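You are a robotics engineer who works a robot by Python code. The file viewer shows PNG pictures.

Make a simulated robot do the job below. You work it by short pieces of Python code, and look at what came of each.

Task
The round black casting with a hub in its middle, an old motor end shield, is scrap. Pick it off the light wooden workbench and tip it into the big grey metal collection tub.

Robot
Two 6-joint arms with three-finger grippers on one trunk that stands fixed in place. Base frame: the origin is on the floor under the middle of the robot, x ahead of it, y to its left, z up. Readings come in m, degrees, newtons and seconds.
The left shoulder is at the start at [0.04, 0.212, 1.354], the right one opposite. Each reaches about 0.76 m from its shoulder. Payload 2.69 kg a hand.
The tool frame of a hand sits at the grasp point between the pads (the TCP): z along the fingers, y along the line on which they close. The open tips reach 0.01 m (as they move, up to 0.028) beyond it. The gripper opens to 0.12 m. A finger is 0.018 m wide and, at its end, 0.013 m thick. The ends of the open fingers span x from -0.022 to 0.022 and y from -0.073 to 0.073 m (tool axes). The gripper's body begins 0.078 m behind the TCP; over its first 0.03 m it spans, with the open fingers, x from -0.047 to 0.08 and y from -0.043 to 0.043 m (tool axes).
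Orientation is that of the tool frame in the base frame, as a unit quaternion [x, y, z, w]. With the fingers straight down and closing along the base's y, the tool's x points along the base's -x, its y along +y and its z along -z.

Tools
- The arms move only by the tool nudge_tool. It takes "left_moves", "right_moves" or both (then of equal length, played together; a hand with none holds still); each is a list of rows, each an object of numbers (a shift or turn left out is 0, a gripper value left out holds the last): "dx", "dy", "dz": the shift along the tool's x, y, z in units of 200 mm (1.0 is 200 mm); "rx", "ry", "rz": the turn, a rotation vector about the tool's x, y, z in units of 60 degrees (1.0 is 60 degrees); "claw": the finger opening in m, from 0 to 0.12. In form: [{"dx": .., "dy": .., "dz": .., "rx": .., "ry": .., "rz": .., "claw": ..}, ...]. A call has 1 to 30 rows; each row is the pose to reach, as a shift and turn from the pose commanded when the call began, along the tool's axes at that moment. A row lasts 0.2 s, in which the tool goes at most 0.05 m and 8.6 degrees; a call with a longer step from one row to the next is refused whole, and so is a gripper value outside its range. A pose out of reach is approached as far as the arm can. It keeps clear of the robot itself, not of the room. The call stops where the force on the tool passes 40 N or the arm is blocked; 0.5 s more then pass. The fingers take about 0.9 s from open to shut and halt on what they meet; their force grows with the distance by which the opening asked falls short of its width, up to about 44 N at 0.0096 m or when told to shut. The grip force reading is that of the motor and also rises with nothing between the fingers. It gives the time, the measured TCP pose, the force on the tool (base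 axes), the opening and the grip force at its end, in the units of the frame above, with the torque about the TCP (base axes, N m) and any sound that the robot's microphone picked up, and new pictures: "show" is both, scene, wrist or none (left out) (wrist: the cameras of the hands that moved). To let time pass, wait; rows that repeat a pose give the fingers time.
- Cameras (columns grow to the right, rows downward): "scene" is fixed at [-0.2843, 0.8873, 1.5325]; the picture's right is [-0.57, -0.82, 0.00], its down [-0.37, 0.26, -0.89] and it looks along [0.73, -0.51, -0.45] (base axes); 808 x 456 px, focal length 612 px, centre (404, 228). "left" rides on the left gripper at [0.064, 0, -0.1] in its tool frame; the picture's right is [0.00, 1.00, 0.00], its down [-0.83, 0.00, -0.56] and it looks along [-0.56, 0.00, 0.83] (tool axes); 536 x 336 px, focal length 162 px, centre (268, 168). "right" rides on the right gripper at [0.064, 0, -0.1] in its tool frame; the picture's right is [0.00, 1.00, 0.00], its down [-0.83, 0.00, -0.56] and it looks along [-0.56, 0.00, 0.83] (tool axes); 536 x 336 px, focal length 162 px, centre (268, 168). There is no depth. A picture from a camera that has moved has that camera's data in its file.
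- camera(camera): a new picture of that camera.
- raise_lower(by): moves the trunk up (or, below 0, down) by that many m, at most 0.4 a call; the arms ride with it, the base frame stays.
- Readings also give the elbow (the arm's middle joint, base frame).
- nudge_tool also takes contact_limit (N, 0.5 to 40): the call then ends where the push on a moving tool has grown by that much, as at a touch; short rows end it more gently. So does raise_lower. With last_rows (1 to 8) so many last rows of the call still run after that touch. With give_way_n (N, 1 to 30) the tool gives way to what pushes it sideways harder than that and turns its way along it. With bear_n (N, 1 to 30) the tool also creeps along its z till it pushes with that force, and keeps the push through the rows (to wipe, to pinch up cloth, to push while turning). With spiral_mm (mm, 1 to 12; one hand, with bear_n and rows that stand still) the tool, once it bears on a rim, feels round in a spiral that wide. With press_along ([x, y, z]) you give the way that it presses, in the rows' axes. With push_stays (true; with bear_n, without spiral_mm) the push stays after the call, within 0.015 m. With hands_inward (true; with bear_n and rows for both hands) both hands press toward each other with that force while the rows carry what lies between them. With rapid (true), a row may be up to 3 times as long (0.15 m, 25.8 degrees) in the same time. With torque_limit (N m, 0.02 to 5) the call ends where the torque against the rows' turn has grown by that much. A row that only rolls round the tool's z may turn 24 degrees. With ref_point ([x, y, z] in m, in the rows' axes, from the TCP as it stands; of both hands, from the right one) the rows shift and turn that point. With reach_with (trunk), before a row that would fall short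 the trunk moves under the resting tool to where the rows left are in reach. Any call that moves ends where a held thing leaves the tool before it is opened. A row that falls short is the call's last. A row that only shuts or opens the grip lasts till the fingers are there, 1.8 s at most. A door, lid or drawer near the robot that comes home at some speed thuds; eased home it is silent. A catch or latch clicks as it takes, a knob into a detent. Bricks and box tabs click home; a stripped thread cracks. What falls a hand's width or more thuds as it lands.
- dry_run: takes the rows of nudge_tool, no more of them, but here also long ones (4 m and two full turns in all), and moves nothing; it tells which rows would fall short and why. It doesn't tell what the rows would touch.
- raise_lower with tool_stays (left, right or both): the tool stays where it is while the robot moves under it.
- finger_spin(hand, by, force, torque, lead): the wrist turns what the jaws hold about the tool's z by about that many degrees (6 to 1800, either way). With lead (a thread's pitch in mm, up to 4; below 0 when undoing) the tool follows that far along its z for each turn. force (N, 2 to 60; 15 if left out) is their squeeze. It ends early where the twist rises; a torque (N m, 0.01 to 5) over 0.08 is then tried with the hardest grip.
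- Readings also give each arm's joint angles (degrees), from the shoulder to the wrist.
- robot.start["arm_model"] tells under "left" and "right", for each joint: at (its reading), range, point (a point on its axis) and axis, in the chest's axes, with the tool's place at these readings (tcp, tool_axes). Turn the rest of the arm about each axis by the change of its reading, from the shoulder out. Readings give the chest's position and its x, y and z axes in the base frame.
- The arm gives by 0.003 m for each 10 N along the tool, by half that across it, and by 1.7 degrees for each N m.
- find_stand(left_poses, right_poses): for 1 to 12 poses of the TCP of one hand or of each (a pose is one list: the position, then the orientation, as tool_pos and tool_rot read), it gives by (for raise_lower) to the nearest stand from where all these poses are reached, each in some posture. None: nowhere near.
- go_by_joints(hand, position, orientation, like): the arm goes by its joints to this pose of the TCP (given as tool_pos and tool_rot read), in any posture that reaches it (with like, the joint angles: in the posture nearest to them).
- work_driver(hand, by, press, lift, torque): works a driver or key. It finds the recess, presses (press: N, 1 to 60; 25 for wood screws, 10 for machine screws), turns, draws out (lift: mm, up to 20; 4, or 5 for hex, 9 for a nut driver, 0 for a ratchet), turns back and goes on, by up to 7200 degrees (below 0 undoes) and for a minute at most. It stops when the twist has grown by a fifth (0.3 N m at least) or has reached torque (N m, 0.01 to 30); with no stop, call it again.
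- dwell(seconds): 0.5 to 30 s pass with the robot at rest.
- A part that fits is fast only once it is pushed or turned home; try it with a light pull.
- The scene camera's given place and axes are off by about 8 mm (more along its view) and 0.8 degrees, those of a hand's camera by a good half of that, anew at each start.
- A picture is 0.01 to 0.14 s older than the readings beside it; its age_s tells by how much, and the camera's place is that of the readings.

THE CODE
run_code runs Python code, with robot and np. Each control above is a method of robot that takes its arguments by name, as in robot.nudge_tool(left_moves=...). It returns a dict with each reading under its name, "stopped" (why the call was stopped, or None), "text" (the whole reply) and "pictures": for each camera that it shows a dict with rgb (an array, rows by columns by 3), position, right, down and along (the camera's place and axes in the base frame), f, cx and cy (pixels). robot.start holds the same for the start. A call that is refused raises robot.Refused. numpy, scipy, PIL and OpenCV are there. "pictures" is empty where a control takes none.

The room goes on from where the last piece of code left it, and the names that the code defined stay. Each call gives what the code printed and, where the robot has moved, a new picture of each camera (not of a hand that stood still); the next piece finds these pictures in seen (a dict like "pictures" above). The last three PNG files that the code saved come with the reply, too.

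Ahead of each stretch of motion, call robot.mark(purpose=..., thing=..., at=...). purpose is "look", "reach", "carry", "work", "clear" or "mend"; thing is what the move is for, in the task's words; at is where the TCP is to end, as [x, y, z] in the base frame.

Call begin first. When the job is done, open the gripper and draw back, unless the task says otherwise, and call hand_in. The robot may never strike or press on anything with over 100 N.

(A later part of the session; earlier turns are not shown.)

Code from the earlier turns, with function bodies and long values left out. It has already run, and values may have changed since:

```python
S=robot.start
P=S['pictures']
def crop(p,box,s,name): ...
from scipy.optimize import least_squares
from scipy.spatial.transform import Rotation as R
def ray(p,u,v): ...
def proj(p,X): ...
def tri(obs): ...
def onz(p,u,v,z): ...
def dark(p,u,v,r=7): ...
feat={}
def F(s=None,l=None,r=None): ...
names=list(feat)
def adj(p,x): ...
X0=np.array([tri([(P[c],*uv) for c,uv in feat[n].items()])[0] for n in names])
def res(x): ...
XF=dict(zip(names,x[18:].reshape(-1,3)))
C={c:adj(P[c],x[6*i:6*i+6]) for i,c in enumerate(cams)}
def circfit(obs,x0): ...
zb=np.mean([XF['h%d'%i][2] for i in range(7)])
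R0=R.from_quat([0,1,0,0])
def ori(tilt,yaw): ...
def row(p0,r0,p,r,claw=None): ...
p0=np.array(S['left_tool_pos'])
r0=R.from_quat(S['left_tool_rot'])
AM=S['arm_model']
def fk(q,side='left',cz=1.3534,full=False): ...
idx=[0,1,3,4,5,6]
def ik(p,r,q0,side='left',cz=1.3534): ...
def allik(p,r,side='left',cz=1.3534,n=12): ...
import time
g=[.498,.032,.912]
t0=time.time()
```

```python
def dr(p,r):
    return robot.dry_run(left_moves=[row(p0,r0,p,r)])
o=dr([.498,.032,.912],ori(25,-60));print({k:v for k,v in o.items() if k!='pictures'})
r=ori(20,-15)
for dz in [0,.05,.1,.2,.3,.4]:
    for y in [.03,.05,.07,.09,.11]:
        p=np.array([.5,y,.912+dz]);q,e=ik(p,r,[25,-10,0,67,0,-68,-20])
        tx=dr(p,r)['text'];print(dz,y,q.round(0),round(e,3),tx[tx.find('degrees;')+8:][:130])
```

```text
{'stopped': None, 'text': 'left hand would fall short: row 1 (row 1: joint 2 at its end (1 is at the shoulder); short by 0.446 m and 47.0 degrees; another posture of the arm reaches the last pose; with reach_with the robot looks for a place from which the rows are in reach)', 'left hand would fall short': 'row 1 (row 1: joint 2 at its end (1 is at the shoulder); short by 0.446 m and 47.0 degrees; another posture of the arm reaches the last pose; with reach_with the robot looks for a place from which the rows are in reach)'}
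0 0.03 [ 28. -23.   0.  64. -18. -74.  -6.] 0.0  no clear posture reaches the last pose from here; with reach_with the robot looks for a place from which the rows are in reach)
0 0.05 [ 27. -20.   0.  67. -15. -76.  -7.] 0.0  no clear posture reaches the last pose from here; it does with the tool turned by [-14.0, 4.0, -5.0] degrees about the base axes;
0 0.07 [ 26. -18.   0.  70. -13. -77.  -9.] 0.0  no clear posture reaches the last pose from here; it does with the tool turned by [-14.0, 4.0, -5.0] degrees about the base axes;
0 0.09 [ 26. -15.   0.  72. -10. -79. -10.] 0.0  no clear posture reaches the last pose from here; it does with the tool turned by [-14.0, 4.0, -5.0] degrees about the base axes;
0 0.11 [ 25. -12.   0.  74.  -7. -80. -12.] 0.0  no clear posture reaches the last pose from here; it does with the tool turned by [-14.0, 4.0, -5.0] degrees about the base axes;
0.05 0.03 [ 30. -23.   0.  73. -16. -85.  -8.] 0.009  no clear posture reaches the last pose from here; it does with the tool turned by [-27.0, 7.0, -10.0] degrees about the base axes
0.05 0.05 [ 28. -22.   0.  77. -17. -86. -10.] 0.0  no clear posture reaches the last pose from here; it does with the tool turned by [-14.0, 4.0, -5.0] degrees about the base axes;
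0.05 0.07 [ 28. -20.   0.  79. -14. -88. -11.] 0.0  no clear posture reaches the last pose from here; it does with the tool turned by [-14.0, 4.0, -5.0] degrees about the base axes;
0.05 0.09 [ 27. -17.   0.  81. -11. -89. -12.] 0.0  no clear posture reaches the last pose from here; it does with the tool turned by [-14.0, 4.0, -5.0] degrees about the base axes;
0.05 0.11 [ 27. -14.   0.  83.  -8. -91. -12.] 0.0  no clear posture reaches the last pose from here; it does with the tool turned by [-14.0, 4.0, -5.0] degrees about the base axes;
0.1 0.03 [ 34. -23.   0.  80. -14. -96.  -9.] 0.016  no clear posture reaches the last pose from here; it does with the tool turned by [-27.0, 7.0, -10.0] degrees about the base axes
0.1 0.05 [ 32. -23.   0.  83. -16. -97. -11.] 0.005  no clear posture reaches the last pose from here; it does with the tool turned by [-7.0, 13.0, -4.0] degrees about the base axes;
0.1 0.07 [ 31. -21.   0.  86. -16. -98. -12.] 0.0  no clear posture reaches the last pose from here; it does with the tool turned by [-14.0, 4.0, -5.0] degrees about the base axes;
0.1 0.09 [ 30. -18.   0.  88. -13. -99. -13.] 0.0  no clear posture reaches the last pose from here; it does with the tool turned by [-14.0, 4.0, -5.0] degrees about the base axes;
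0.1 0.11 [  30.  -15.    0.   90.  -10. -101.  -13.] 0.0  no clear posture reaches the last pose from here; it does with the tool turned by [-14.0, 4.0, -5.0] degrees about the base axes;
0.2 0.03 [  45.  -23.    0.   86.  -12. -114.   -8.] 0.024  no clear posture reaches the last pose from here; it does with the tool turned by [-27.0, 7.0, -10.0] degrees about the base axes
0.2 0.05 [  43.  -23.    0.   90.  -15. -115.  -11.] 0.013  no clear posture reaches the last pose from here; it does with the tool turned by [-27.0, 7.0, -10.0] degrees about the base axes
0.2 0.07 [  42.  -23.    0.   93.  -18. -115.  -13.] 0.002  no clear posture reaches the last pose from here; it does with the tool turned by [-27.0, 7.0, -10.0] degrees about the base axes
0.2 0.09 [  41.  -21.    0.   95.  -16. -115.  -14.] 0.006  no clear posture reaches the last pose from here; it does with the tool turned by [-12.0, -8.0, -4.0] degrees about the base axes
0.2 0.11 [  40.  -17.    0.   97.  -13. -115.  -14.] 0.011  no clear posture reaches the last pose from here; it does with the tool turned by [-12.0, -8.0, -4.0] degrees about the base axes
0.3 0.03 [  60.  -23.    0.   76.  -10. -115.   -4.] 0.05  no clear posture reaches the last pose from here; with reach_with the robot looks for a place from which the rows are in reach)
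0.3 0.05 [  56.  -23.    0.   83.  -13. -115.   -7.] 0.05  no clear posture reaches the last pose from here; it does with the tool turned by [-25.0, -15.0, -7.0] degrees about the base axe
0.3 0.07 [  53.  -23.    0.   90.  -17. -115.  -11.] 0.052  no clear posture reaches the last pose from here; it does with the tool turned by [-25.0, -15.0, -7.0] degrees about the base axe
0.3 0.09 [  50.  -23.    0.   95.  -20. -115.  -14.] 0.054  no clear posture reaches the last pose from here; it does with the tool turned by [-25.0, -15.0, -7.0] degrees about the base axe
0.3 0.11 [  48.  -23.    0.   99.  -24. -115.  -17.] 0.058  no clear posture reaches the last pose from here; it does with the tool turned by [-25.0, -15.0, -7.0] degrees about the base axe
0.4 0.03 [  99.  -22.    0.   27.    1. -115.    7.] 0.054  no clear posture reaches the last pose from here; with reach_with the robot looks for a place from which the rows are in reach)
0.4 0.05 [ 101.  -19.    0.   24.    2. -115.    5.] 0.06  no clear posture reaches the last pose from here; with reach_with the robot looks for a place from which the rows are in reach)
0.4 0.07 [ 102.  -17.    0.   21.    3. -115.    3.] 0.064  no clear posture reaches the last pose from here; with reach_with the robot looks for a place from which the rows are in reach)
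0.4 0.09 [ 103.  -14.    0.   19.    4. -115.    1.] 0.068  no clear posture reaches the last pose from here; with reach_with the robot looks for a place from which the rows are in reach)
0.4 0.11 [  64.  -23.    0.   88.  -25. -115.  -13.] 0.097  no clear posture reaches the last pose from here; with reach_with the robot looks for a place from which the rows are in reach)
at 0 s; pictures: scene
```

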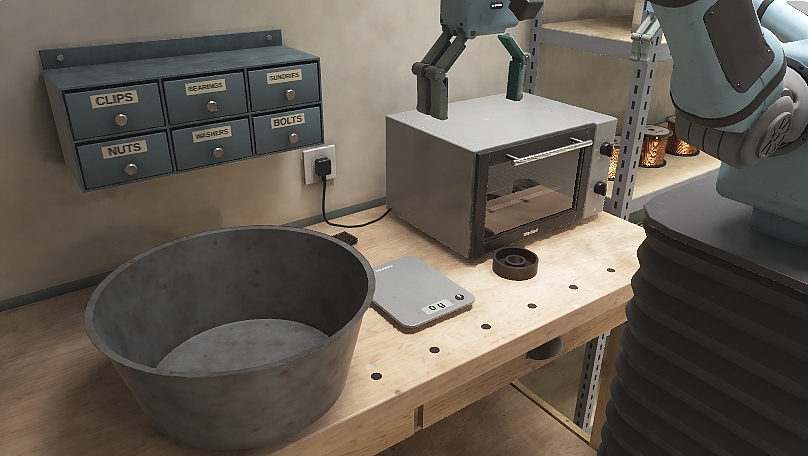

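```python
def orf(t,yaw,s=0):
    # flipped hand (camera on the upper side); s leans the wrist toward the single finger
    return R.from_euler('z',yaw,degrees=True)*R.from_euler('x',-s,degrees=True)*R.from_euler('y',-t,degrees=True)*R0*R.from_euler('z',180,degrees=True)
cc=np.array([.5053,.0266])
for t,y,s in [(30,-45,4),(30,-50,5),(33,-45,4),(35,-40,4),(35,-45,0),(35,-45,4),(35,-45,6),(35,-48,4),(38,-42,4),(38,-45,4),(40,-40,4),(40,-45,4)]:
    r=orf(t,y,s);M=r.as_matrix()
    tip=np.r_[cc,zb+.003+.022*np.sin(np.radians(t))-.05*np.sin(np.radians(s))]+.003*M[:,0]*[1,1,0]
    p=tip-.02*M[:,2]
    q,e=ik(p,r,[25,-10,0,67,10,-68,130]);tx=dr(p,r)['text']
    print(t,y,s,p,fk(q,full=True)[2][5],q.round(1),round(e,3),tx[tx.find('degrees;')+8:][:60])
print('post',tri([(C['scene'],1237/2,410/2),(C['right'],704/3,402/3)]))
for uv in [(1237,410),(1250,330),(1262,240),(1278,147)]:
    o,d=ray(C['scene'],uv[0]/2,uv[1]/2)
    o2,d1=ray(C['right'],585/3,684/3);_,d2=ray(C['right'],726/3,358/3);n=np.cross(d1,d2)
    print(o+d*((o2-o)@n)/(d@n))
print('post dirs',d1,d2)
crop(P['scene'],(395,0,565,130),7,'a.png')
crop(P['scene'],(590,0,740,230),5,'b.png')
```

```text
30 -45 4 [0.501 0.033 0.909] [0.433 0.12  1.099] [ 26.9 -12.8   0.   66.3  11.1 -73.2 138.6] 0.0  no clear posture reaches the last pose from here; it does w
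30 -50 5 [0.502 0.033 0.908] [0.444 0.128 1.098] [ 29.5 -11.2   0.   62.2  15.2 -74.3 133.5] 0.0  another posture of the arm reaches the last pose; with reac
33 -45 4 [0.5   0.033 0.909] [0.425 0.127 1.094] [ 24.8 -12.    0.   68.6  14.  -71.4 137.3] 0.0  no clear posture reaches the last pose from here; it does w
35 -40 4 [0.499 0.033 0.909] [0.411 0.124 1.09 ] [ 21.7 -12.9   0.   72.3  12.3 -68.6 141.4] 0.0  no clear posture reaches the last pose from here; it does w
35 -45 0 [0.499 0.033 0.913] [0.41  0.122 1.094] [ 21.5 -13.4   0.   73.5  11.4 -69.3 135.5] 0.0  no clear posture reaches the last pose from here; it does w
35 -45 4 [0.5   0.034 0.909] [0.419 0.132 1.09 ] [ 23.6 -11.5   0.   69.8  16.  -70.1 136.3] 0.0  no clear posture reaches the last pose from here; it does w
35 -45 6 [0.5   0.034 0.908] [0.424 0.137 1.087] [ 24.6 -10.5   0.   67.8  18.4 -70.3 136.6] 0.0  another posture of the arm reaches the last pose; with reac
35 -48 4 [0.5   0.034 0.909] [0.425 0.137 1.09 ] [ 24.8 -10.7   0.   68.1  18.1 -71.  133.3] 0.0  another posture of the arm reaches the last pose; with reac
38 -42 4 [0.499 0.034 0.91 ] [0.406 0.134 1.083] [ 20.5 -11.5   0.   73.   16.9 -66.9 137.9] 0.0  no clear posture reaches the last pose from here; it does w
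38 -45 4 [0.499 0.035 0.91 ] [0.412 0.139 1.083] [ 21.8 -10.6   0.   71.4  19.2 -67.9 134.8] 0.0  another posture of the arm reaches the last pose; with reac
40 -40 4 [0.498 0.034 0.91 ] [0.397 0.134 1.078] [ 18.6 -11.7   0.   74.8  17.3 -64.5 138.8] 0.0  no clear posture reaches the last pose from here; it does w
40 -45 4 [0.499 0.035 0.91 ] [0.407 0.143 1.078] [ 20.6 -10.    0.   72.2  21.4 -66.4 133.7] 0.0  another posture of the arm reaches the last pose; with reac
post (array([ 0.659, -0.51 ,  0.849]), [array([-6.3, -2.7]), array([-2.6, -4.9])])
[ 0.607 -0.464  0.871]
[ 0.609 -0.465  0.984]
[ 0.618 -0.47   1.102]
[ 0.618 -0.47   1.219]
post dirs [ 0.748 -0.386 -0.54 ] [ 0.292 -0.15  -0.944]
at 0 s; pictures: scene, a.png, b.png
```

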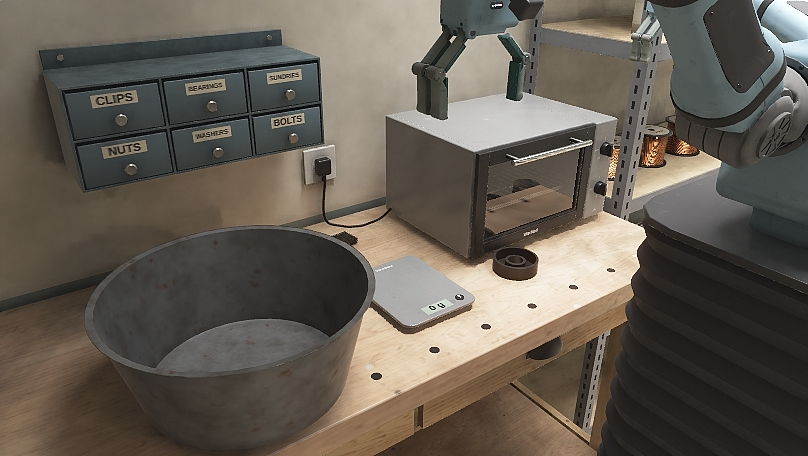

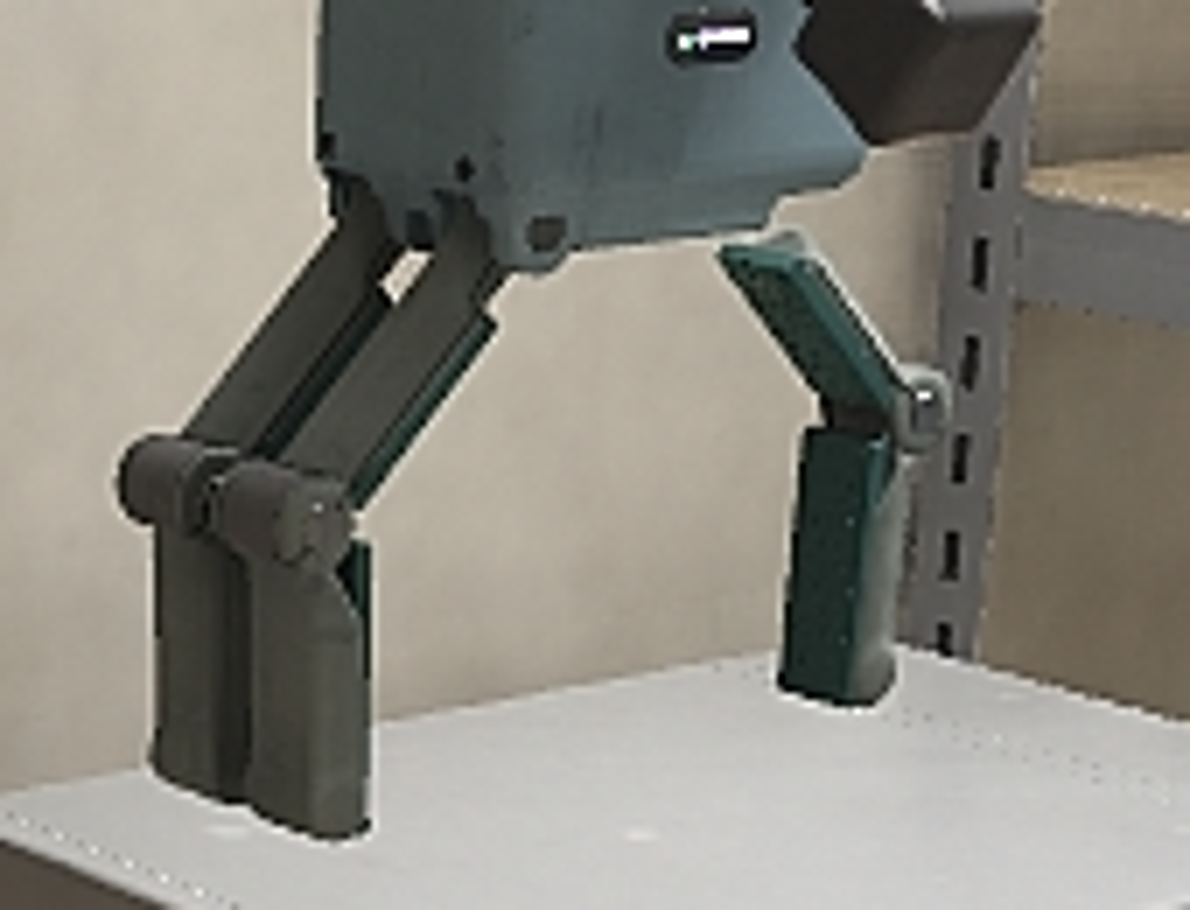

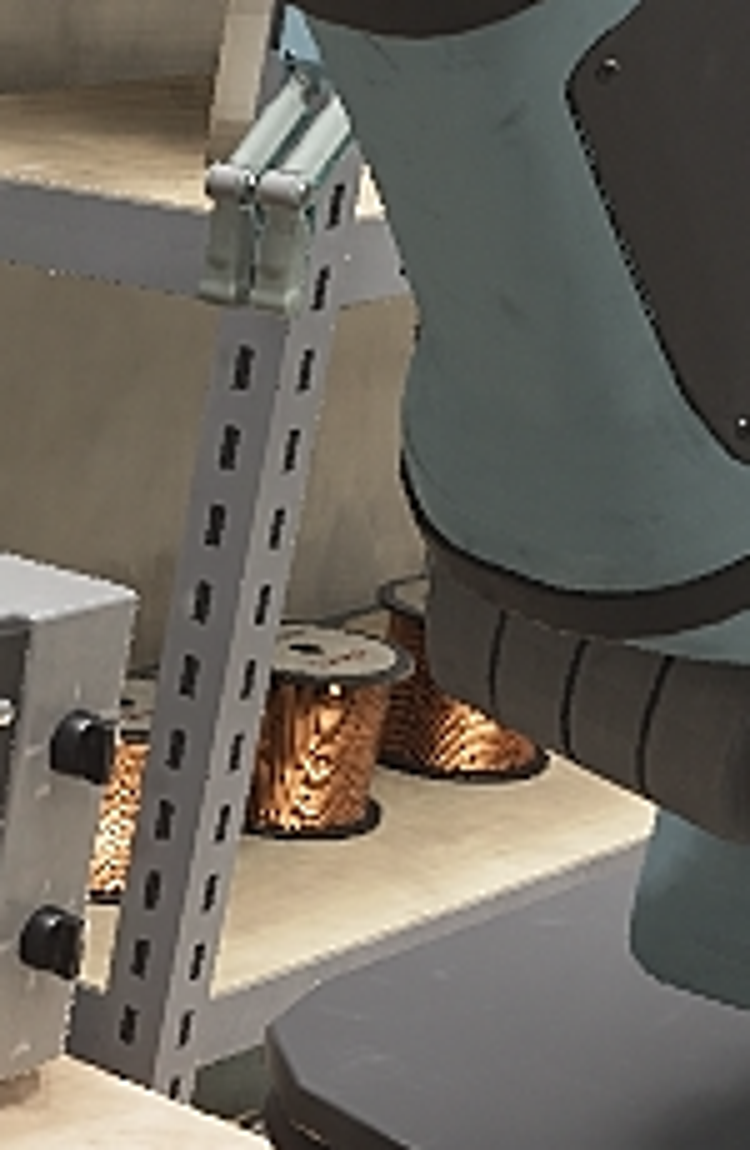

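```python
def boxpts(x,y,z,n=4):
    return np.array([[a,b,c] for a in np.linspace(*x,n) for b in np.linspace(*y,n) for c in np.linspace(*z,n)])
HP=np.vstack([boxpts((-.022,.022),(.06,.076),(-.045,.012)),boxpts((-.009,.009),(-.076,-.06),(-.045,.012)),boxpts((-.047,.047),(-.047,.047),(-.22,-.078),6),boxpts((.05,.095),(-.022,.022),(-.135,-.09))])
TC=np.array([.5046,.6288]);TZ=1.0525
def dbox(X,lo,hi):return np.linalg.norm(np.maximum(np.maximum(np.array(lo)-X,X-np.array(hi)),0),axis=1)
def dseg(X,a,b):
    a=np.array(a);b=np.array(b);t=np.clip((X-a)@(b-a)/((b-a)@(b-a)),0,1);return np.linalg.norm(X-a-t[:,None]*(b-a),axis=1)
def dtub(X):
    Y=np.c_[np.linalg.norm(X[:,:2]-TC,axis=1),X[:,2]];return dseg(Y,[.16,zb],[.205,TZ-.004])-.006
def clear(q,cz=1.3534,extra=None):
    T,O,pts=fk(q,cz=cz,full=True);X=T+O.apply(HP if extra is None else np.vstack([HP,extra]))
    A=np.linspace(pts[4],pts[5],8)
    fs=[dtub,lambda X:dbox(X,[.563,-.34,.895],[.89,.103,1.14]),lambda X:dseg(X,[.522,.042,1.121],[.522,-.2,1.121])-.007,lambda X:dbox(X,[.44,.19,.88],[.66,.36,.902])]
    return np.array([min(f(X).min(),f(A).min()-.055) for f in fs])
q0=np.array(S['left_joint angles'])
RG=orf(35,-48,5);M=RG.as_matrix();print(M.T)
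G=np.array([.5,.034,.909])
for pre in [G-.13*M[:,2],G-.16*M[:,2],np.array([.42,.12,1.04]),np.array([.40,.12,1.05]),np.array([.42,.10,1.02])]:
    q1,e=ik(pre,RG,[25,-10,0,67,10,-68,130]);print(pre,q1.round(1),e)
    for s in np.linspace(0,1,11):
        q=q0+(q1-q0)*s;T,O=fk(q);print('   ',T,clear(q),dseg(T[None],p0,pre))
```

```text
[[ 0.585 -0.575  0.571]
 [-0.74  -0.667  0.087]
 [ 0.331 -0.474 -0.816]]
[0.457 0.096 1.015] [ 20.5  -2.5   0.  102.3  26.2 -99.7 143.9] 4.443908616646936e-09
    [0.265 0.386 1.35 ] [0.291 0.407 0.418 0.466] [0.002]
    [0.282 0.412 1.31 ] [0.245 0.385 0.403 0.423] [0.047]
    [0.303 0.428 1.265] [0.193 0.361 0.386 0.374] [0.09]
    [0.327 0.43  1.215] [0.138 0.336 0.363 0.323] [0.124]
    [0.352 0.417 1.165] [0.085 0.304 0.336 0.272] [0.148]
    [0.378 0.391 1.118] [0.055 0.273 0.309 0.22 ] [0.159]
    [0.402 0.351 1.077] [0.077 0.239 0.28  0.163] [0.156]
    [0.423 0.299 1.044] [0.079 0.198 0.226 0.126] [0.139]
    [0.44  0.238 1.021] [0.104 0.148 0.166 0.102] [0.106]
    [0.452 0.169 1.011] [0.15  0.096 0.108 0.099] [0.059]
    [0.457 0.096 1.015] [0.208 0.052 0.054 0.102] [0.]
[0.447 0.11  1.04 ] [  21.1    0.5    0.   108.    30.  -104.9  147.7] 4.364344836375069e-13
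    [0.265 0.386 1.35 ] [0.291 0.407 0.418 0.466] [0.002]
    [0.278 0.41  1.31 ] [0.246 0.387 0.404 0.424] [0.045]
    [0.296 0.424 1.265] [0.196 0.363 0.386 0.376] [0.085]
    [0.317 0.424 1.218] [0.144 0.337 0.363 0.326] [0.118]
    [0.34  0.411 1.171] [0.097 0.306 0.335 0.277] [0.14]
    [0.364 0.385 1.127] [0.071 0.273 0.306 0.232] [0.149]
    [0.388 0.347 1.09 ] [0.088 0.239 0.276 0.182] [0.146]
    [0.41  0.298 1.061] [0.096 0.2   0.233 0.148] [0.128]
    [0.428 0.24  1.042] [0.112 0.157 0.176 0.127] [0.098]
    [0.44  0.177 1.035] [0.155 0.111 0.124 0.123] [0.054]
    [0.447 0.11  1.04 ] [0.208 0.069 0.081 0.12 ] [0.]
[0.42 0.12 1.04] [  16.7    3.3    0.   115.1   33.1 -106.6  150.2] 1.1780351458417742e-11
    [0.265 0.386 1.35 ] [0.291 0.407 0.418 0.466] [0.002]
    [0.275 0.408 1.308] [0.245 0.386 0.402 0.422] [0.044]
    [0.289 0.419 1.261] [0.195 0.362 0.383 0.373] [0.083]
    [0.306 0.417 1.213] [0.145 0.336 0.36  0.322] [0.113]
    [0.326 0.402 1.166] [0.103 0.306 0.331 0.272] [0.132]
    [0.346 0.376 1.124] [0.085 0.273 0.301 0.227] [0.14]
    [0.367 0.338 1.087] [0.105 0.239 0.271 0.189] [0.135]
    [0.385 0.291 1.06 ] [0.106 0.202 0.239 0.16 ] [0.118]
    [0.401 0.238 1.042] [0.121 0.164 0.186 0.138] [0.089]
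    [0.413 0.18  1.036] [0.159 0.126 0.14  0.124] [0.049]
    [0.42 0.12 1.04] [0.206 0.096 0.103 0.118] [0.]
[0.4  0.12 1.05] [  14.7    3.7    0.   121.2   34.3 -109.9  152.8] 2.9073654948394082e-09
    [0.265 0.386 1.35 ] [0.291 0.407 0.418 0.466] [0.002]
    [0.272 0.406 1.306] [0.244 0.387 0.402 0.421] [0.045]
    [0.283 0.415 1.258] [0.194 0.363 0.382 0.371] [0.083]
    [0.298 0.411 1.209] [0.147 0.336 0.358 0.319] [0.112]
    [0.315 0.395 1.163] [0.109 0.307 0.328 0.27 ] [0.131]
    [0.333 0.367 1.121] [0.097 0.274 0.297 0.226] [0.138]
    [0.351 0.329 1.087] [0.12  0.238 0.265 0.189] [0.132]
    [0.368 0.282 1.062] [0.119 0.202 0.235 0.161] [0.114]
    [0.383 0.23  1.047] [0.135 0.166 0.192 0.143] [0.085]
    [0.394 0.175 1.043] [0.171 0.135 0.149 0.131] [0.046]
    [0.4  0.12 1.05] [0.216 0.113 0.119 0.128] [0.]
[0.42 0.1  1.02] [  14.6   -1.9    0.   112.8   27.3 -103.8  146. ] 1.1182984191031103e-12
    [0.265 0.386 1.35 ] [0.291 0.407 0.418 0.466] [0.002]
    [0.277 0.409 1.306] [0.242 0.385 0.401 0.42 ] [0.047]
    [0.294 0.421 1.256] [0.188 0.36  0.381 0.367] [0.088]
    [0.313 0.419 1.205] [0.134 0.332 0.357 0.313] [0.121]
    [0.333 0.403 1.155] [0.089 0.301 0.327 0.261] [0.142]
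    [0.354 0.374 1.109] [0.074 0.268 0.296 0.213] [0.15]
    [0.374 0.333 1.07 ] [0.095 0.231 0.266 0.173] [0.145]
    [0.392 0.283 1.04 ] [0.097 0.192 0.227 0.141] [0.126]
    [0.406 0.225 1.021] [0.124 0.151 0.171 0.118] [0.095]
    [0.415 0.164 1.015] [0.165 0.112 0.122 0.103] [0.052]
    [0.42 0.1  1.02] [0.216 0.086 0.082 0.104] [0.]
at 0 s; pictures: none, as the robot has not moved
```

```python
pre=np.array([.435,.10,1.02])
q1,e=ik(pre,RG,[25,-10,0,67,10,-68,130]);print(q1,e,np.min([clear(q0+(q1-q0)*s) for s in np.linspace(0,1,30)],0))
robot.mark(purpose='reach',thing='round black casting (motor end shield)',at=pre.tolist())
o=robot.go_by_joints(hand='left',position=pre.tolist(),orientation=RG.as_quat().tolist(),like=q1.tolist())
print(o['text'])
```

```text
[  17.137   -1.774    0.     108.926   27.243 -102.589  145.444] 1.3722471754926052e-13 [0.068 0.073 0.072 0.1  ]
time: 3.6
left_tool_pos: [0.4348, 0.0992, 1.0188]
left_tool_rot: [0.877, -0.374, 0.256, 0.162]
left_wrist_force: [0.2, -1.0, -0.1]
left_wrist_torque: [0.01, -0.01, 0.01]
left_finger_gap: 0.1197
left_grasp_force: 0.0
left_joint angles: [17.1, -1.8, 0.0, 108.9, 27.2, -102.7, 145.8]
left_elbow: [0.1537, 0.2049, 1.0817]
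right_tool_pos: [0.5213, -0.3873, 1.2868]
right_tool_rot: [0.001, 1.0, 0.0, 0.001]
right_wrist_force: [-0.1, -0.3, -0.4]
right_wrist_torque: [-0.01, 0.0, -0.01]
right_finger_gap: 0.1199
right_grasp_force: 0.1
right_joint angles: [100.9, 19.3, 0.0, 14.4, -4.0, -114.6, -20.6]
right_elbow: [0.307, -0.3086, 1.4348]
trunk travel left (down, up): [-0.48, 0.017]
chest position: [-0.0002, -0.0006, 1.3534]
chest axes: [[1.0, 0.0, -0.0002], [0.0, 1.0, 0.0001], [0.0002, -0.0001, 1.0]]
at 4 s; pictures: scene, left
```

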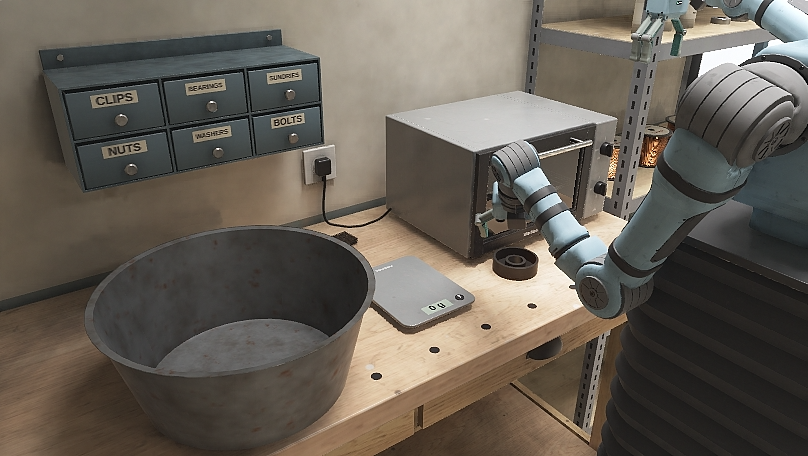

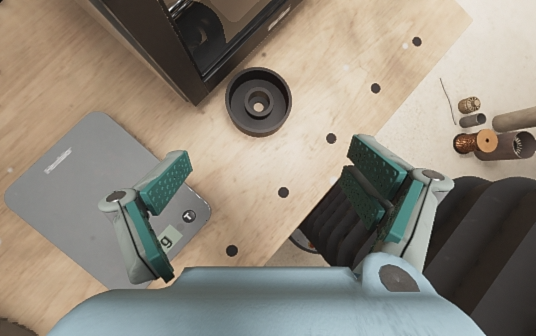

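```python
L2=seen['left'];SC2=seen['scene']
crop(L2,(170,20,320,150),7,'a.png')
crop(L2,(90,120,460,300),4,'b.png')
crop(SC2,(440,110,680,330),4,'c.png')
h2={i:dark(L2,*uv,9) for i,uv in {2:(232,250),3:(283,192),4:(331,138),5:(375,88),6:(417,41)}.items()}
for i,uv in h2.items():print(i,np.round(uv,2),np.round(onz(L2,*uv,zb)*1000,1),np.round(XF['h%d'%i]*1000,1))
print({k:v for k,v in L2.items() if k!='rgb'})
```

```text
2 [231.91 250.8 ] [381.9 224.2 881. ] [384.9 219.8 881. ]
3 [283.52 192.47] [381.6 103.9 881. ] [384.4 100.  881. ]
4 [331.17 138.5 ] [381.4 -15.  881. ] [384.4 -19.9 881.2]
5 [375.58  88.31] [ 381.  -133.1  881. ] [ 384.3 -140.1  881.1]
6 [416.97  41.58] [ 380.7 -250.   881. ] [ 384.4 -259.8  880.9]
{'position': array([0.44 , 0.11 , 1.139]), 'right': array([-0.739, -0.668,  0.087]), 'down': array([-0.672,  0.741, -0.019]), 'along': array([-0.052, -0.072, -0.996]), 'f': 162.5, 'cx': 268.0, 'cy': 168.0, 'age_s': 0.088}
at 4 s; pictures: a.png, b.png, c.png
```

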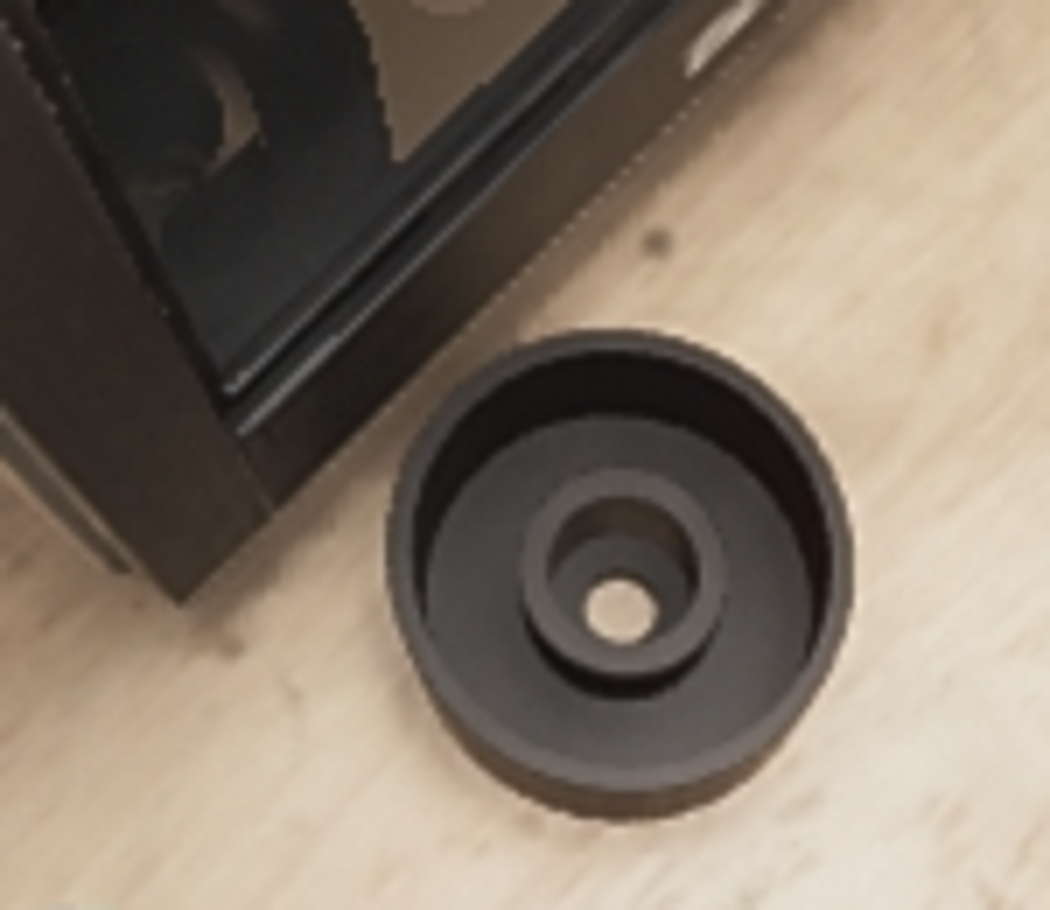

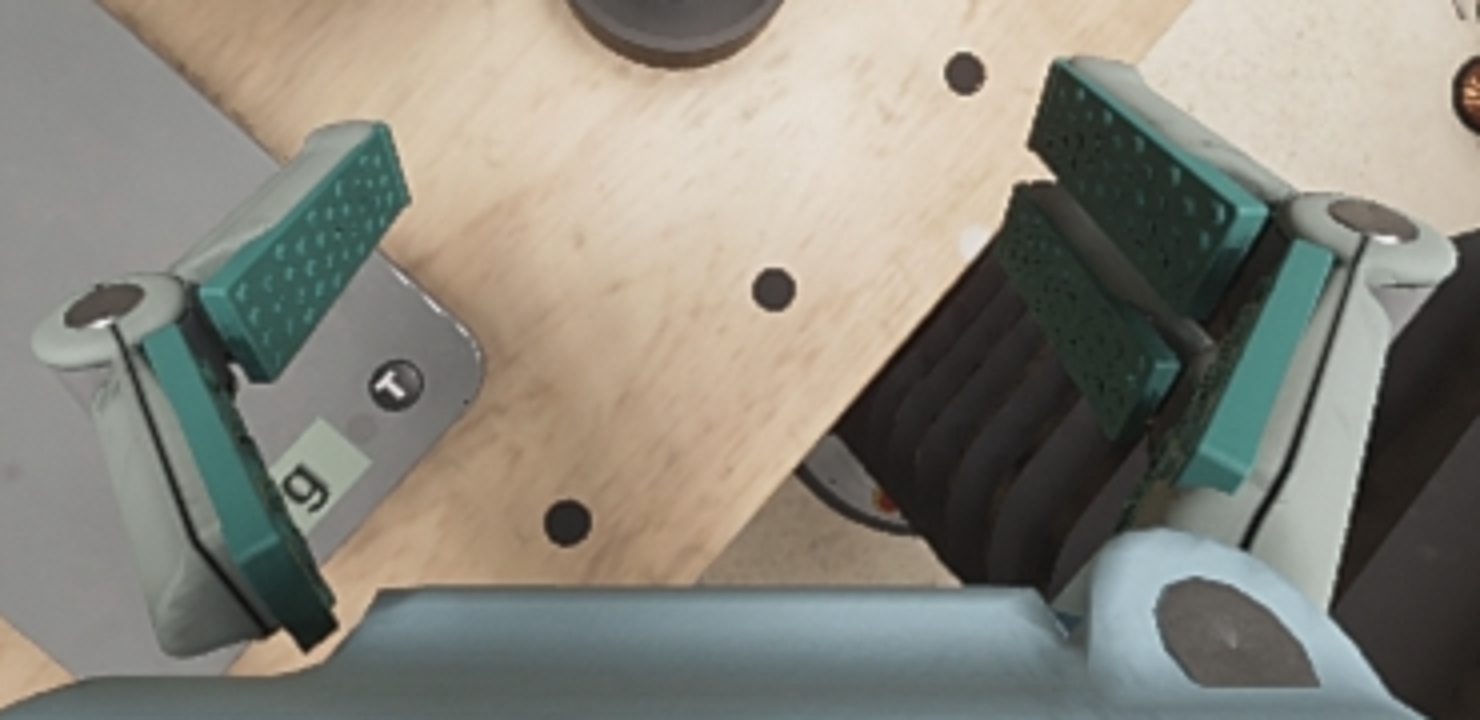

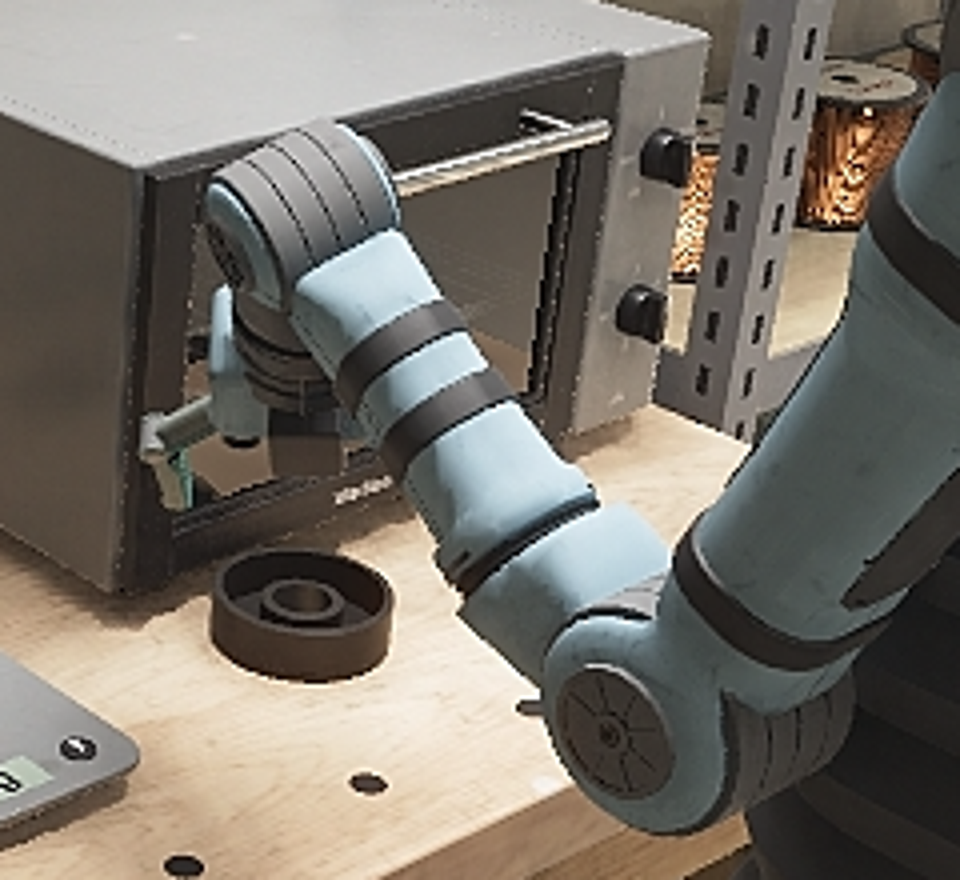

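```python
def cur():
    return np.array(o['left_tool_pos']),R.from_quat(o['left_tool_rot'])
p1,r1=cur()
def adjl(p,x):
    B=np.stack([p['right'],p['down'],p['along']],1)
    return adj(p,np.r_[B@x[:3],B@x[3:]])
for i,uv in h2.items():feat['h%d'%i]['l2']=uv
feat['hub']['l2']=(170+622/7,20+572/7);feat['btn']['l2']=(90+396/4,120+385/4);feat['w3']['l2']=(90+977/4,120+243/4);feat['w2']['l2']=(405.5,45.5)
tips=[((386,124),(.009,-.06,.01)),((411,201),(-.009,-.06,.01)),((1055,60),(.022,.06,.01)),((1029,146),(.004,.06,.01)),((1016,185),(-.004,.06,.01)),((994,248),(-.022,.06,.01))]
tuv=np.array([[90+a[0]/4,120+a[1]/4] for a,b in tips]);tX=p1+r1.apply([b for a,b in tips])
print('raw tips',proj(L2,tX)-tuv)
def mk(x):
    return dict(scene=adj(P['scene'],x[:6]),left=adj(adjl(P['left'],x[6:12]),x[18:24]),right=adj(P['right'],x[12:18]),l2=adjl(L2,x[6:12]))
def res(x):
    C=mk(x);X=x[24:].reshape(-1,3);r=[]
    for n,Xi in zip(names,X):
        for c,uv in feat[n].items(): r+=list((proj(C[c],Xi)[0]-uv)/(0.3 if n[0]=='h' and n[1].isdigit() else 0.8))
    for i,(a,b) in enumerate([(.008,.6),(.003,.35),(.003,.35),(.001,.15)]):
        r+=list(x[6*i:6*i+3]/a)+list(x[6*i+3:6*i+6]/np.radians(b))
    zs=X[[names.index(n) for n in ['h%d'%i for i in range(7)]+['w1','w2','w3']],2]
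    r+=list((zs-zs.mean())/.0005)
    r.append((X[names.index('ofl'),2]-X[names.index('ofr'),2])/.002);r.append((X[names.index('obr'),2]-X[names.index('ofr'),2])/.002)
    r+=list(((proj(C['l2'],tX)-tuv)/1.5).ravel())
    return np.array(r)
sol=least_squares(res,np.r_[np.zeros(24),X0.ravel()]);x=sol.x;print(sol.cost)
print(x[:24].reshape(4,6)*[1000,1000,1000,57.3,57.3,57.3])
XL=x[6:12].copy();XS=x[:6].copy()
C=mk(x);XF=dict(zip(names,x[24:].reshape(-1,3)));zb=np.mean([XF['h%d'%i][2] for i in range(7)])
np.set_printoptions(precision=4)
print('tips',(proj(C['l2'],tX)-tuv).ravel())
print(zb,XF['hub'],XF['h2'],XF['h6'],XF['hre'])
A=lambda u,v:(170+u/7,20+v/7)
ob=[(C['scene'],470+u/10,225+v/10) for u,v in [(232,320),(290,245),(420,218),(560,238),(660,295),(686,350),(640,415),(500,442),(350,415),(265,370)]]
ob+=[(C['right'],380+u/10,40+v/10) for u,v in [(272,500),(310,380),(400,270),(520,205),(620,200),(688,290),(650,410),(540,535),(400,603),(310,580)]]
ob2=[(C['l2'],*A(u,v)) for u,v in [(386,545),(450,398),(610,327),(780,392),(855,560),(790,722),(620,793),(455,722)]]
cf=circfit(ob+ob2*2,[.5,.04,.9,.047]);print('rim',cf)
print('rim pts',[onz(*a,cf[0][2]) for a in ob2])
print('bottom',np.linalg.norm(onz(C['l2'],*A(620,822),zb)[:2]-cf[0][:2]),'hole',onz(C['l2'],*A(620,610),zb+.002))
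oc=tri([(C['scene'],938/2,516/2),(C['left'],592/3,505/3),(C['l2'],*A(181,605))]);print('oven corner',oc)
for z in [.893,.9,.905]:print(z,[onz(C['l2'],*A(*uv),z) for uv in [(181,605),(277,517),(520,275),(780,10)]])
print('door',tri([(C['scene'],1192/2,250/2),(C['right'],1035/3,413/3)]),tri([(C['scene'],1164/2,437/2),(C['right'],942/3,314/3),(C['left'],318/3,505/3)]))
crop(SC2,(455,220,545,290),10,'c.png')
```

```text
raw tips [[ 3.655 -3.516]
 [ 3.3   -3.085]
 [-0.875 -4.103]
 [-1.049 -3.377]
 [-0.437 -4.344]
 [-0.259 -2.369]]
11.932195733345477
[[ 2.535 -2.208  4.103 -0.634 -0.077 -0.489]
 [ 0.501 -1.621  2.475  0.493  0.159 -0.257]
 [-0.405 -0.188 -4.119  0.048  0.026  0.013]
 [-0.075 -0.052  0.415 -0.093  0.016  0.079]]
tips [ 0.9946 -0.7342  0.7655 -0.0292 -0.3211 -0.6953 -0.6961  0.2328 -0.1612 -0.66   -0.138   1.4566]
0.8774288749396082 [0.504  0.0269 0.901 ] [0.3829 0.22   0.8774] [ 0.3831 -0.2599  0.8772] [ 0.523  -0.1957  1.1169]
rim (array([0.504 , 0.0267, 0.9062, 0.0477]), array([ 0.0006, -0.0003,  0.0009,  0.0011, -0.0003, -0.0006,  0.0011,  0.0015,  0.0006,  0.0007, -0.0009, -0.0017, -0.0009, -0.0012, -0.0004,
        0.0004, -0.0013, -0.002 , -0.0004, -0.0012,  0.0001, -0.0002,  0.0008,  0.0012,  0.0003, -0.0007,  0.0001,  0.0005,  0.0001, -0.0002,
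        0.0008,  0.0012,  0.0003, -0.0007,  0.0001,  0.0005]))
rim pts [array([0.5401, 0.058 , 0.9062]), array([0.5515, 0.027 , 0.9062]), array([ 0.5388, -0.007 ,  0.9062]), array([ 0.5049, -0.0222,  0.9062]), array([ 0.4699, -0.0072,  0.9062]), array([0.457 , 0.0275, 0.9062]), array([0.4724, 0.0626, 0.9062]), array([0.506 , 0.0748, 0.9062])]
bottom 0.047515836167941666 hole [0.5044 0.0263 0.8794]
oven corner (array([0.5684, 0.0965, 0.8945]), [array([1.8, 1.3]), array([-0.1,  0.5]), array([-2.4,  0.1])])
0.893 [array([0.567 , 0.0939, 0.893 ]), array([0.5658, 0.0666, 0.893 ]), array([ 0.5657, -0.0082,  0.893 ]), array([ 0.5665, -0.0934,  0.893 ])]
0.9 [array([0.5633, 0.0943, 0.9   ]), array([0.5622, 0.0678, 0.9   ]), array([ 0.5621, -0.0048,  0.9   ]), array([ 0.5629, -0.0876,  0.9   ])]
0.905 [array([0.5607, 0.0946, 0.905 ]), array([0.5597, 0.0686, 0.905 ]), array([ 0.5595, -0.0024,  0.905 ]), array([ 0.5603, -0.0834,  0.905 ])]
door (array([ 0.5655, -0.26  ,  1.1327]), [array([0., 0.]), array([0. , 0.1])]) (array([ 0.562 , -0.259 ,  0.9027]), [array([ 1. , -1.5]), array([-0.4, -0.8]), array([1.9, 0.1])])
at 4 s; pictures: c.png
```

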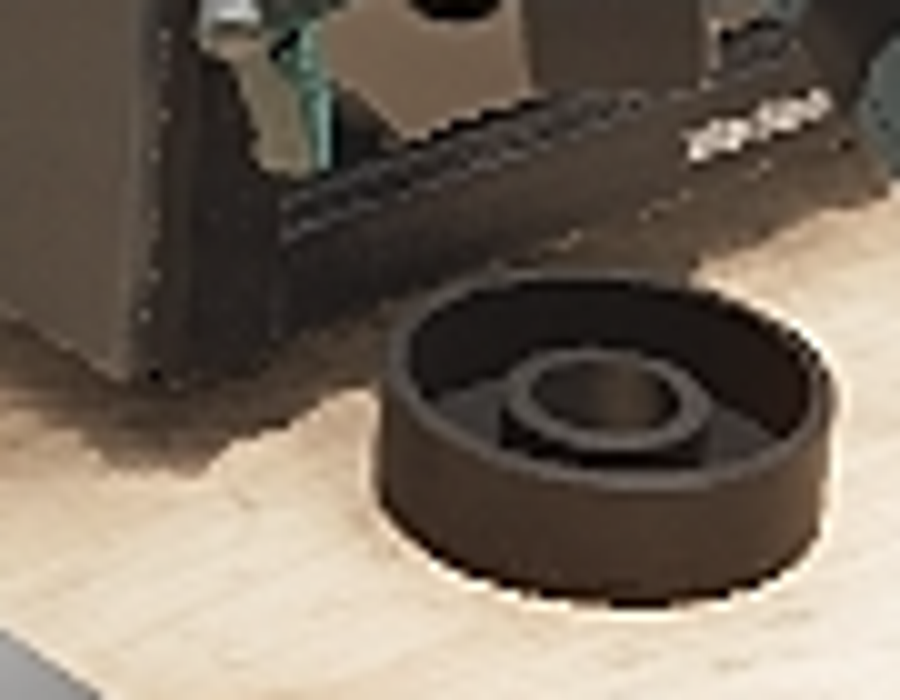

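```python
print(tri([(C['scene'],472,259),(C['left'],592/3,505/3),(C['l2'],*A(181,605))]))
def ontool(u,v,xp):
    oo,d=ray(C['l2'],u,v);oo=r1.inv().apply(oo-p1);d=r1.inv().apply(d);return oo+d*(xp-oo[0])/d[0]
B=lambda u,v:(90+u/4,120+v/4)
print('kn1',ontool(*B(104,305),.01),'kn1 outer',ontool(*B(32,345),.009),'kn2',ontool(*B(1372,220),.023),'piv',ontool(*B(1235,640),.029),'tipback',ontool(*B(305,138),.006))
def tipz(gap,Lk=.057):
    th0=np.arccos(1-.018/Lk);y=Lk*np.sin(th0)-(.12-gap)/2
    return .028-(Lk-np.sqrt(Lk*Lk-y*y))
print([(g,round(tipz(g),4)) for g in (.12,.11,.108,.1,.095,.093)])
cc=np.array([.504,.0267]);zt=.9062
def plan(t,y,s,gap=.108,off=.0015,h=.003,fw=.006):
    r=orf(t,y,s);M=r.as_matrix();f=np.array([np.cos(np.radians(y)),np.sin(np.radians(y)),0])
    tz=tipz(.094)
    p=np.r_[cc,0]+fw*f+off*M[:,1]-tz*M[:,2]
    low=min(r.apply([[-.022,.047,tz],[-.009,-.06,tz]])[:,2]);p[2]=zb+h-low
    t2=tipz(gap)
    sing=p+r.apply(np.vstack([boxpts((-.009,.009),(-gap/2-.013,-gap/2),(t2-.04,t2),8),boxpts((-.01,.01),(-gap/2-.02,-gap/2),(t2-.05,t2-.042),3)]))
    two=p+r.apply(boxpts((-.022,.022),(gap/2,gap/2+.013),(t2-.04,t2),12))
    dc=lambda X:(np.linalg.norm(X[X[:,2]<zt][:,:2]-cc,axis=1)-.048).min()
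    q,e=ik(p,r,q1)
    print((t,y,s),p,'oven gap %.4f cast %.4f %.4f'%(.563-sing[:,0].max(),dc(sing),dc(two)),'q2 %.1f'%q[1],clear(q),'tip h',(p+r.apply([[-.009,-.047,tz],[.009,-.047,tz],[-.022,.047,tz],[-.004,.047,tz],[.004,.047,tz]]))[:,2]-zb)
    print('    ',robot.dry_run(left_moves=[row(p1,r1,p-.05*M[:,2],r),row(p1,r1,p,r)])['text'])
    return p,r
for a in [(35,-48,5),(35,-48,3),(35,-46,5),(32,-50,4),(30,-52,4),(37,-46,4)]:plan(*a)
```

```text
(array([0.5665, 0.0952, 0.8944]), [array([-0.1,  0.5]), array([-0.5,  0.1]), array([-0.7,  0.5])])
kn1 [ 0.01   -0.0732 -0.0406] kn1 outer [ 0.009  -0.0776 -0.0462] kn2 [ 0.023  0.073 -0.04 ] piv [ 0.029   0.0261 -0.0838] tipback [ 0.006  -0.0763  0.0088]
[(0.12, np.float64(0.01)), (0.11, np.float64(0.0147)), (0.108, np.float64(0.0155)), (0.1, np.float64(0.0185)), (0.095, np.float64(0.02)), (0.093, np.float64(0.0206))]
(35, -48, 5) [0.5002 0.0309 0.9074] oven gap 0.0028 cast 0.0044 0.0066 q2 -10.7 [0.23   0.     0.0432 0.0743] tip h [0.0041 0.0144 0.0049 0.0152 0.0198]
     every row is in reach
(35, -48, 3) [0.4997 0.0305 0.9072] oven gap 0.0029 cast 0.0045 0.0069 q2 -11.5 [0.2346 0.     0.0434 0.0761] tip h [0.0055 0.0158 0.003  0.0133 0.0179]
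     every row is in reach
(35, -46, 5) [0.5    0.0307 0.9074] oven gap 0.0041 cast 0.0044 0.0066 q2 -11.2 [0.2334 0.     0.0433 0.075 ] tip h [0.0041 0.0144 0.0049 0.0152 0.0198]
     every row is in reach
(32, -50, 4) [0.5007 0.0302 0.9066] oven gap 0.0013 cast 0.0045 0.0066 q2 -11.5 [0.235  0.     0.0435 0.0782] tip h [0.0039 0.0134 0.0036 0.0131 0.0173]
     every row is in reach
(30, -52, 4) [0.5012 0.0298 0.9067] oven gap 0.0000 cast 0.0045 0.0066 q2 -11.6 [0.237  0.     0.0435 0.0806] tip h [0.0039 0.0129 0.004  0.013  0.0169]
     every row is in reach
(37, -46, 4) [0.4994 0.0309 0.9065] oven gap 0.0044 cast 0.0044 0.0066 q2 -11.0 [0.2326 0.     0.0453 0.0731] tip h [0.0042 0.0151 0.003  0.0138 0.0186]
     every row is in reach
at 4 s; pictures: scene
```

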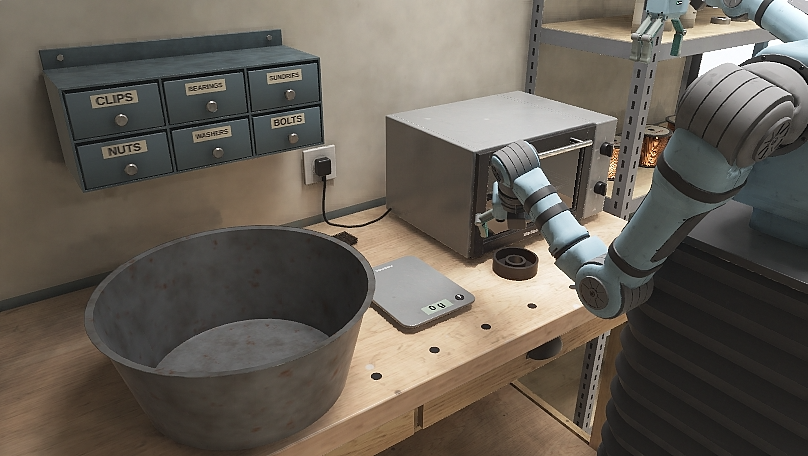

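```python
for a in [(35,-45,5),(35,-44,5),(35,-42,5),(35,-40,5),(35,-36,5),(30,-44,5)]:plan(*a,fw=.005)
```

```text
(35, -45, 5) [0.4993 0.0314 0.9074] oven gap 0.0055 cast 0.0044 0.0066 q2 -11.4 [0.2346 0.0004 0.0435 0.0748] tip h [0.0041 0.0144 0.0049 0.0152 0.0198]
     every row is in reach
(35, -44, 5) [0.4992 0.0313 0.9074] oven gap 0.0062 cast 0.0044 0.0066 q2 -11.6 [0.2365 0.0013 0.0436 0.0752] tip h [0.0041 0.0144 0.0049 0.0152 0.0198]
     left hand would fall short: row 2 (row 2: the arm would meet the robot's body; short by 0.035 m and 0.0 degrees; no clear posture reaches the last pose from here; it does with the tool turned by [-10.0, -11.0, 1.0] degrees about the base axes; with reach_with the robot looks for a place from which the rows are in reach)
(35, -42, 5) [0.499  0.0311 0.9074] oven gap 0.0077 cast 0.0044 0.0066 q2 -12.2 [0.2405 0.003  0.0437 0.0762] tip h [0.0041 0.0144 0.0049 0.0152 0.0198]
     left hand would fall short: row 1, 2 (row 1: the arm would meet the robot's body; short by 0.007 m and 0.0 degrees; no clear posture reaches the last pose from here; it does with the tool turned by [-10.0, -11.0, 1.0] degrees about the base axes; with reach_with the robot looks for a place from which the rows are in reach)
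(35, -40, 5) [0.4989 0.0309 0.9074] oven gap 0.0092 cast 0.0044 0.0066 q2 -12.8 [0.2446 0.0048 0.0439 0.0773] tip h [0.0041 0.0144 0.0049 0.0152 0.0198]
     left hand would fall short: row 1, 2 (row 1: the arm would meet the robot's body; short by 0.018 m and 1.0 degrees; no clear posture reaches the last pose from here; it does with the tool turned by [-10.0, -11.0, 1.0] degrees about the base axes; with reach_with the robot looks for a place from which the rows are in reach)
(35, -36, 5) [0.4986 0.0306 0.9074] oven gap 0.0124 cast 0.0044 0.0066 q2 -14.0 [0.2536 0.0086 0.0442 0.0797] tip h [0.0041 0.0144 0.0049 0.0152 0.0198]
     left hand would fall short: row 1, 2 (row 1: the arm would meet the robot's body; short by 0.031 m and 4.0 degrees; no clear posture reaches the last pose from here; it does with the tool turned by [-14.0, -4.0, -5.0] degrees about the base axes; with reach_with the robot looks for a place from which the rows are in reach)
(30, -44, 5) [0.5003 0.0303 0.9077] oven gap 0.0057 cast 0.0045 0.0065 q2 -12.9 [0.245  0.0005 0.0423 0.0817] tip h [0.0041 0.0131 0.0059 0.0148 0.0188]
     left hand would fall short: row 1, 2 (row 1: the arm would meet the robot's body; short by 0.014 m and 1.0 degrees; no clear posture reaches the last pose from here; it does with the tool turned by [-10.0, -11.0, 1.0] degrees about the base axes; with reach_with the robot looks for a place from which the rows are in reach)
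at 4 s; pictures: scene
```

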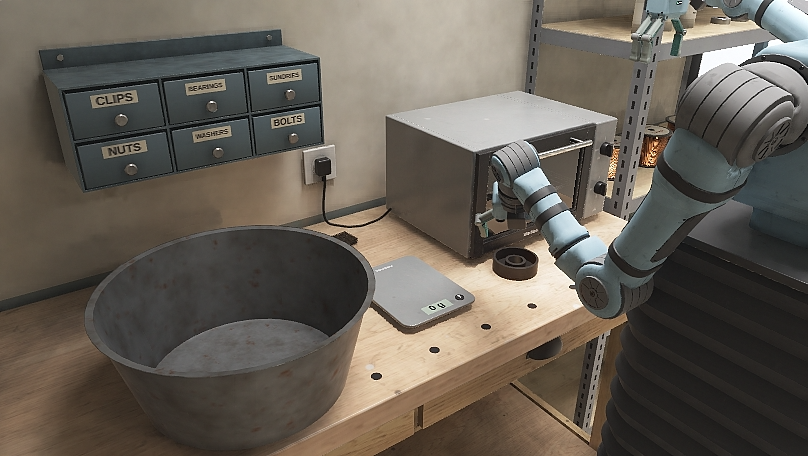

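```python
from scipy.spatial.transform import Slerp
cmd=[pre.copy(),RG]
G,RG2=plan(35,-47,5,fw=.005);M=RG2.as_matrix()
def rows_of(poses,claws=None):
    return [row(cmd[0],cmd[1],p,r,None if claws is None else claws[i]) for i,(p,r) in enumerate(poses)]
def bez(ctrl,s):
    c=np.array(ctrl,float)
    while len(c)>1:c=c[:-1]*(1-s)+c[1:]*s
    return c[0]
def ease(n):
    t=np.arange(1,n+1)/n;return t*t*(3-2*t)
near=G-.035*M[:,2]
sl=Slerp([0,1],R.concatenate([RG,RG2]))
poses=[(bez([pre,G-.075*M[:,2],near],s),sl(s)) for s in ease(7)]
rows=rows_of(poses,[.108]*7)
d=robot.dry_run(left_moves=rows)['text'];print(d)
if 'every row' in d:
    robot.mark(purpose='reach',thing='round black casting (motor end shield)',at=near.tolist())
    o=robot.nudge_tool(left_moves=rows);print(o['text']);cmd=list(poses[-1]);print(near)
```

```text
(35, -47, 5) [0.4994 0.0315 0.9074] oven gap 0.0041 cast 0.0044 0.0066 q2 -10.8 [0.231  0.     0.0434 0.074 ] tip h [0.0041 0.0144 0.0049 0.0152 0.0198]
     every row is in reach
every row is in reach
time: 5.4
left_tool_pos: [0.4869, 0.0496, 0.9355]
left_tool_rot: [0.879, -0.369, 0.258, 0.157]
left_wrist_force: [0.5, -0.5, -0.3]
left_wrist_torque: [0.01, -0.03, 0.04]
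left_finger_gap: 0.108
left_grasp_force: 0.0
left_joint angles: [21.8, -9.6, 0.0, 79.4, 18.5, -79.4, 136.5]
left_elbow: [0.1733, 0.1622, 1.0941]
right_tool_pos: [0.5215, -0.3873, 1.2867]
right_tool_rot: [0.001, 1.0, 0.0, 0.001]
right_wrist_force: [-0.9, -0.3, -0.2]
right_wrist_torque: [-0.02, 0.01, -0.01]
right_finger_gap: 0.1199
right_grasp_force: 0.2
right_joint angles: [101.0, 19.3, 0.0, 14.2, -4.0, -114.5, -20.6]
right_elbow: [0.3056, -0.3083, 1.4347]
left joints allow a turn about the tool's z of: [300.0, -30.0]
trunk travel left (down, up): [-0.48, 0.017]
chest position: [0.0, -0.0005, 1.3534]
chest axes: [[1.0, 0.0, -0.0004], [0.0, 1.0, 0.0], [0.0004, 0.0, 1.0]]
[0.4876 0.0479 0.9359]
at 5 s; pictures: scene, left
```

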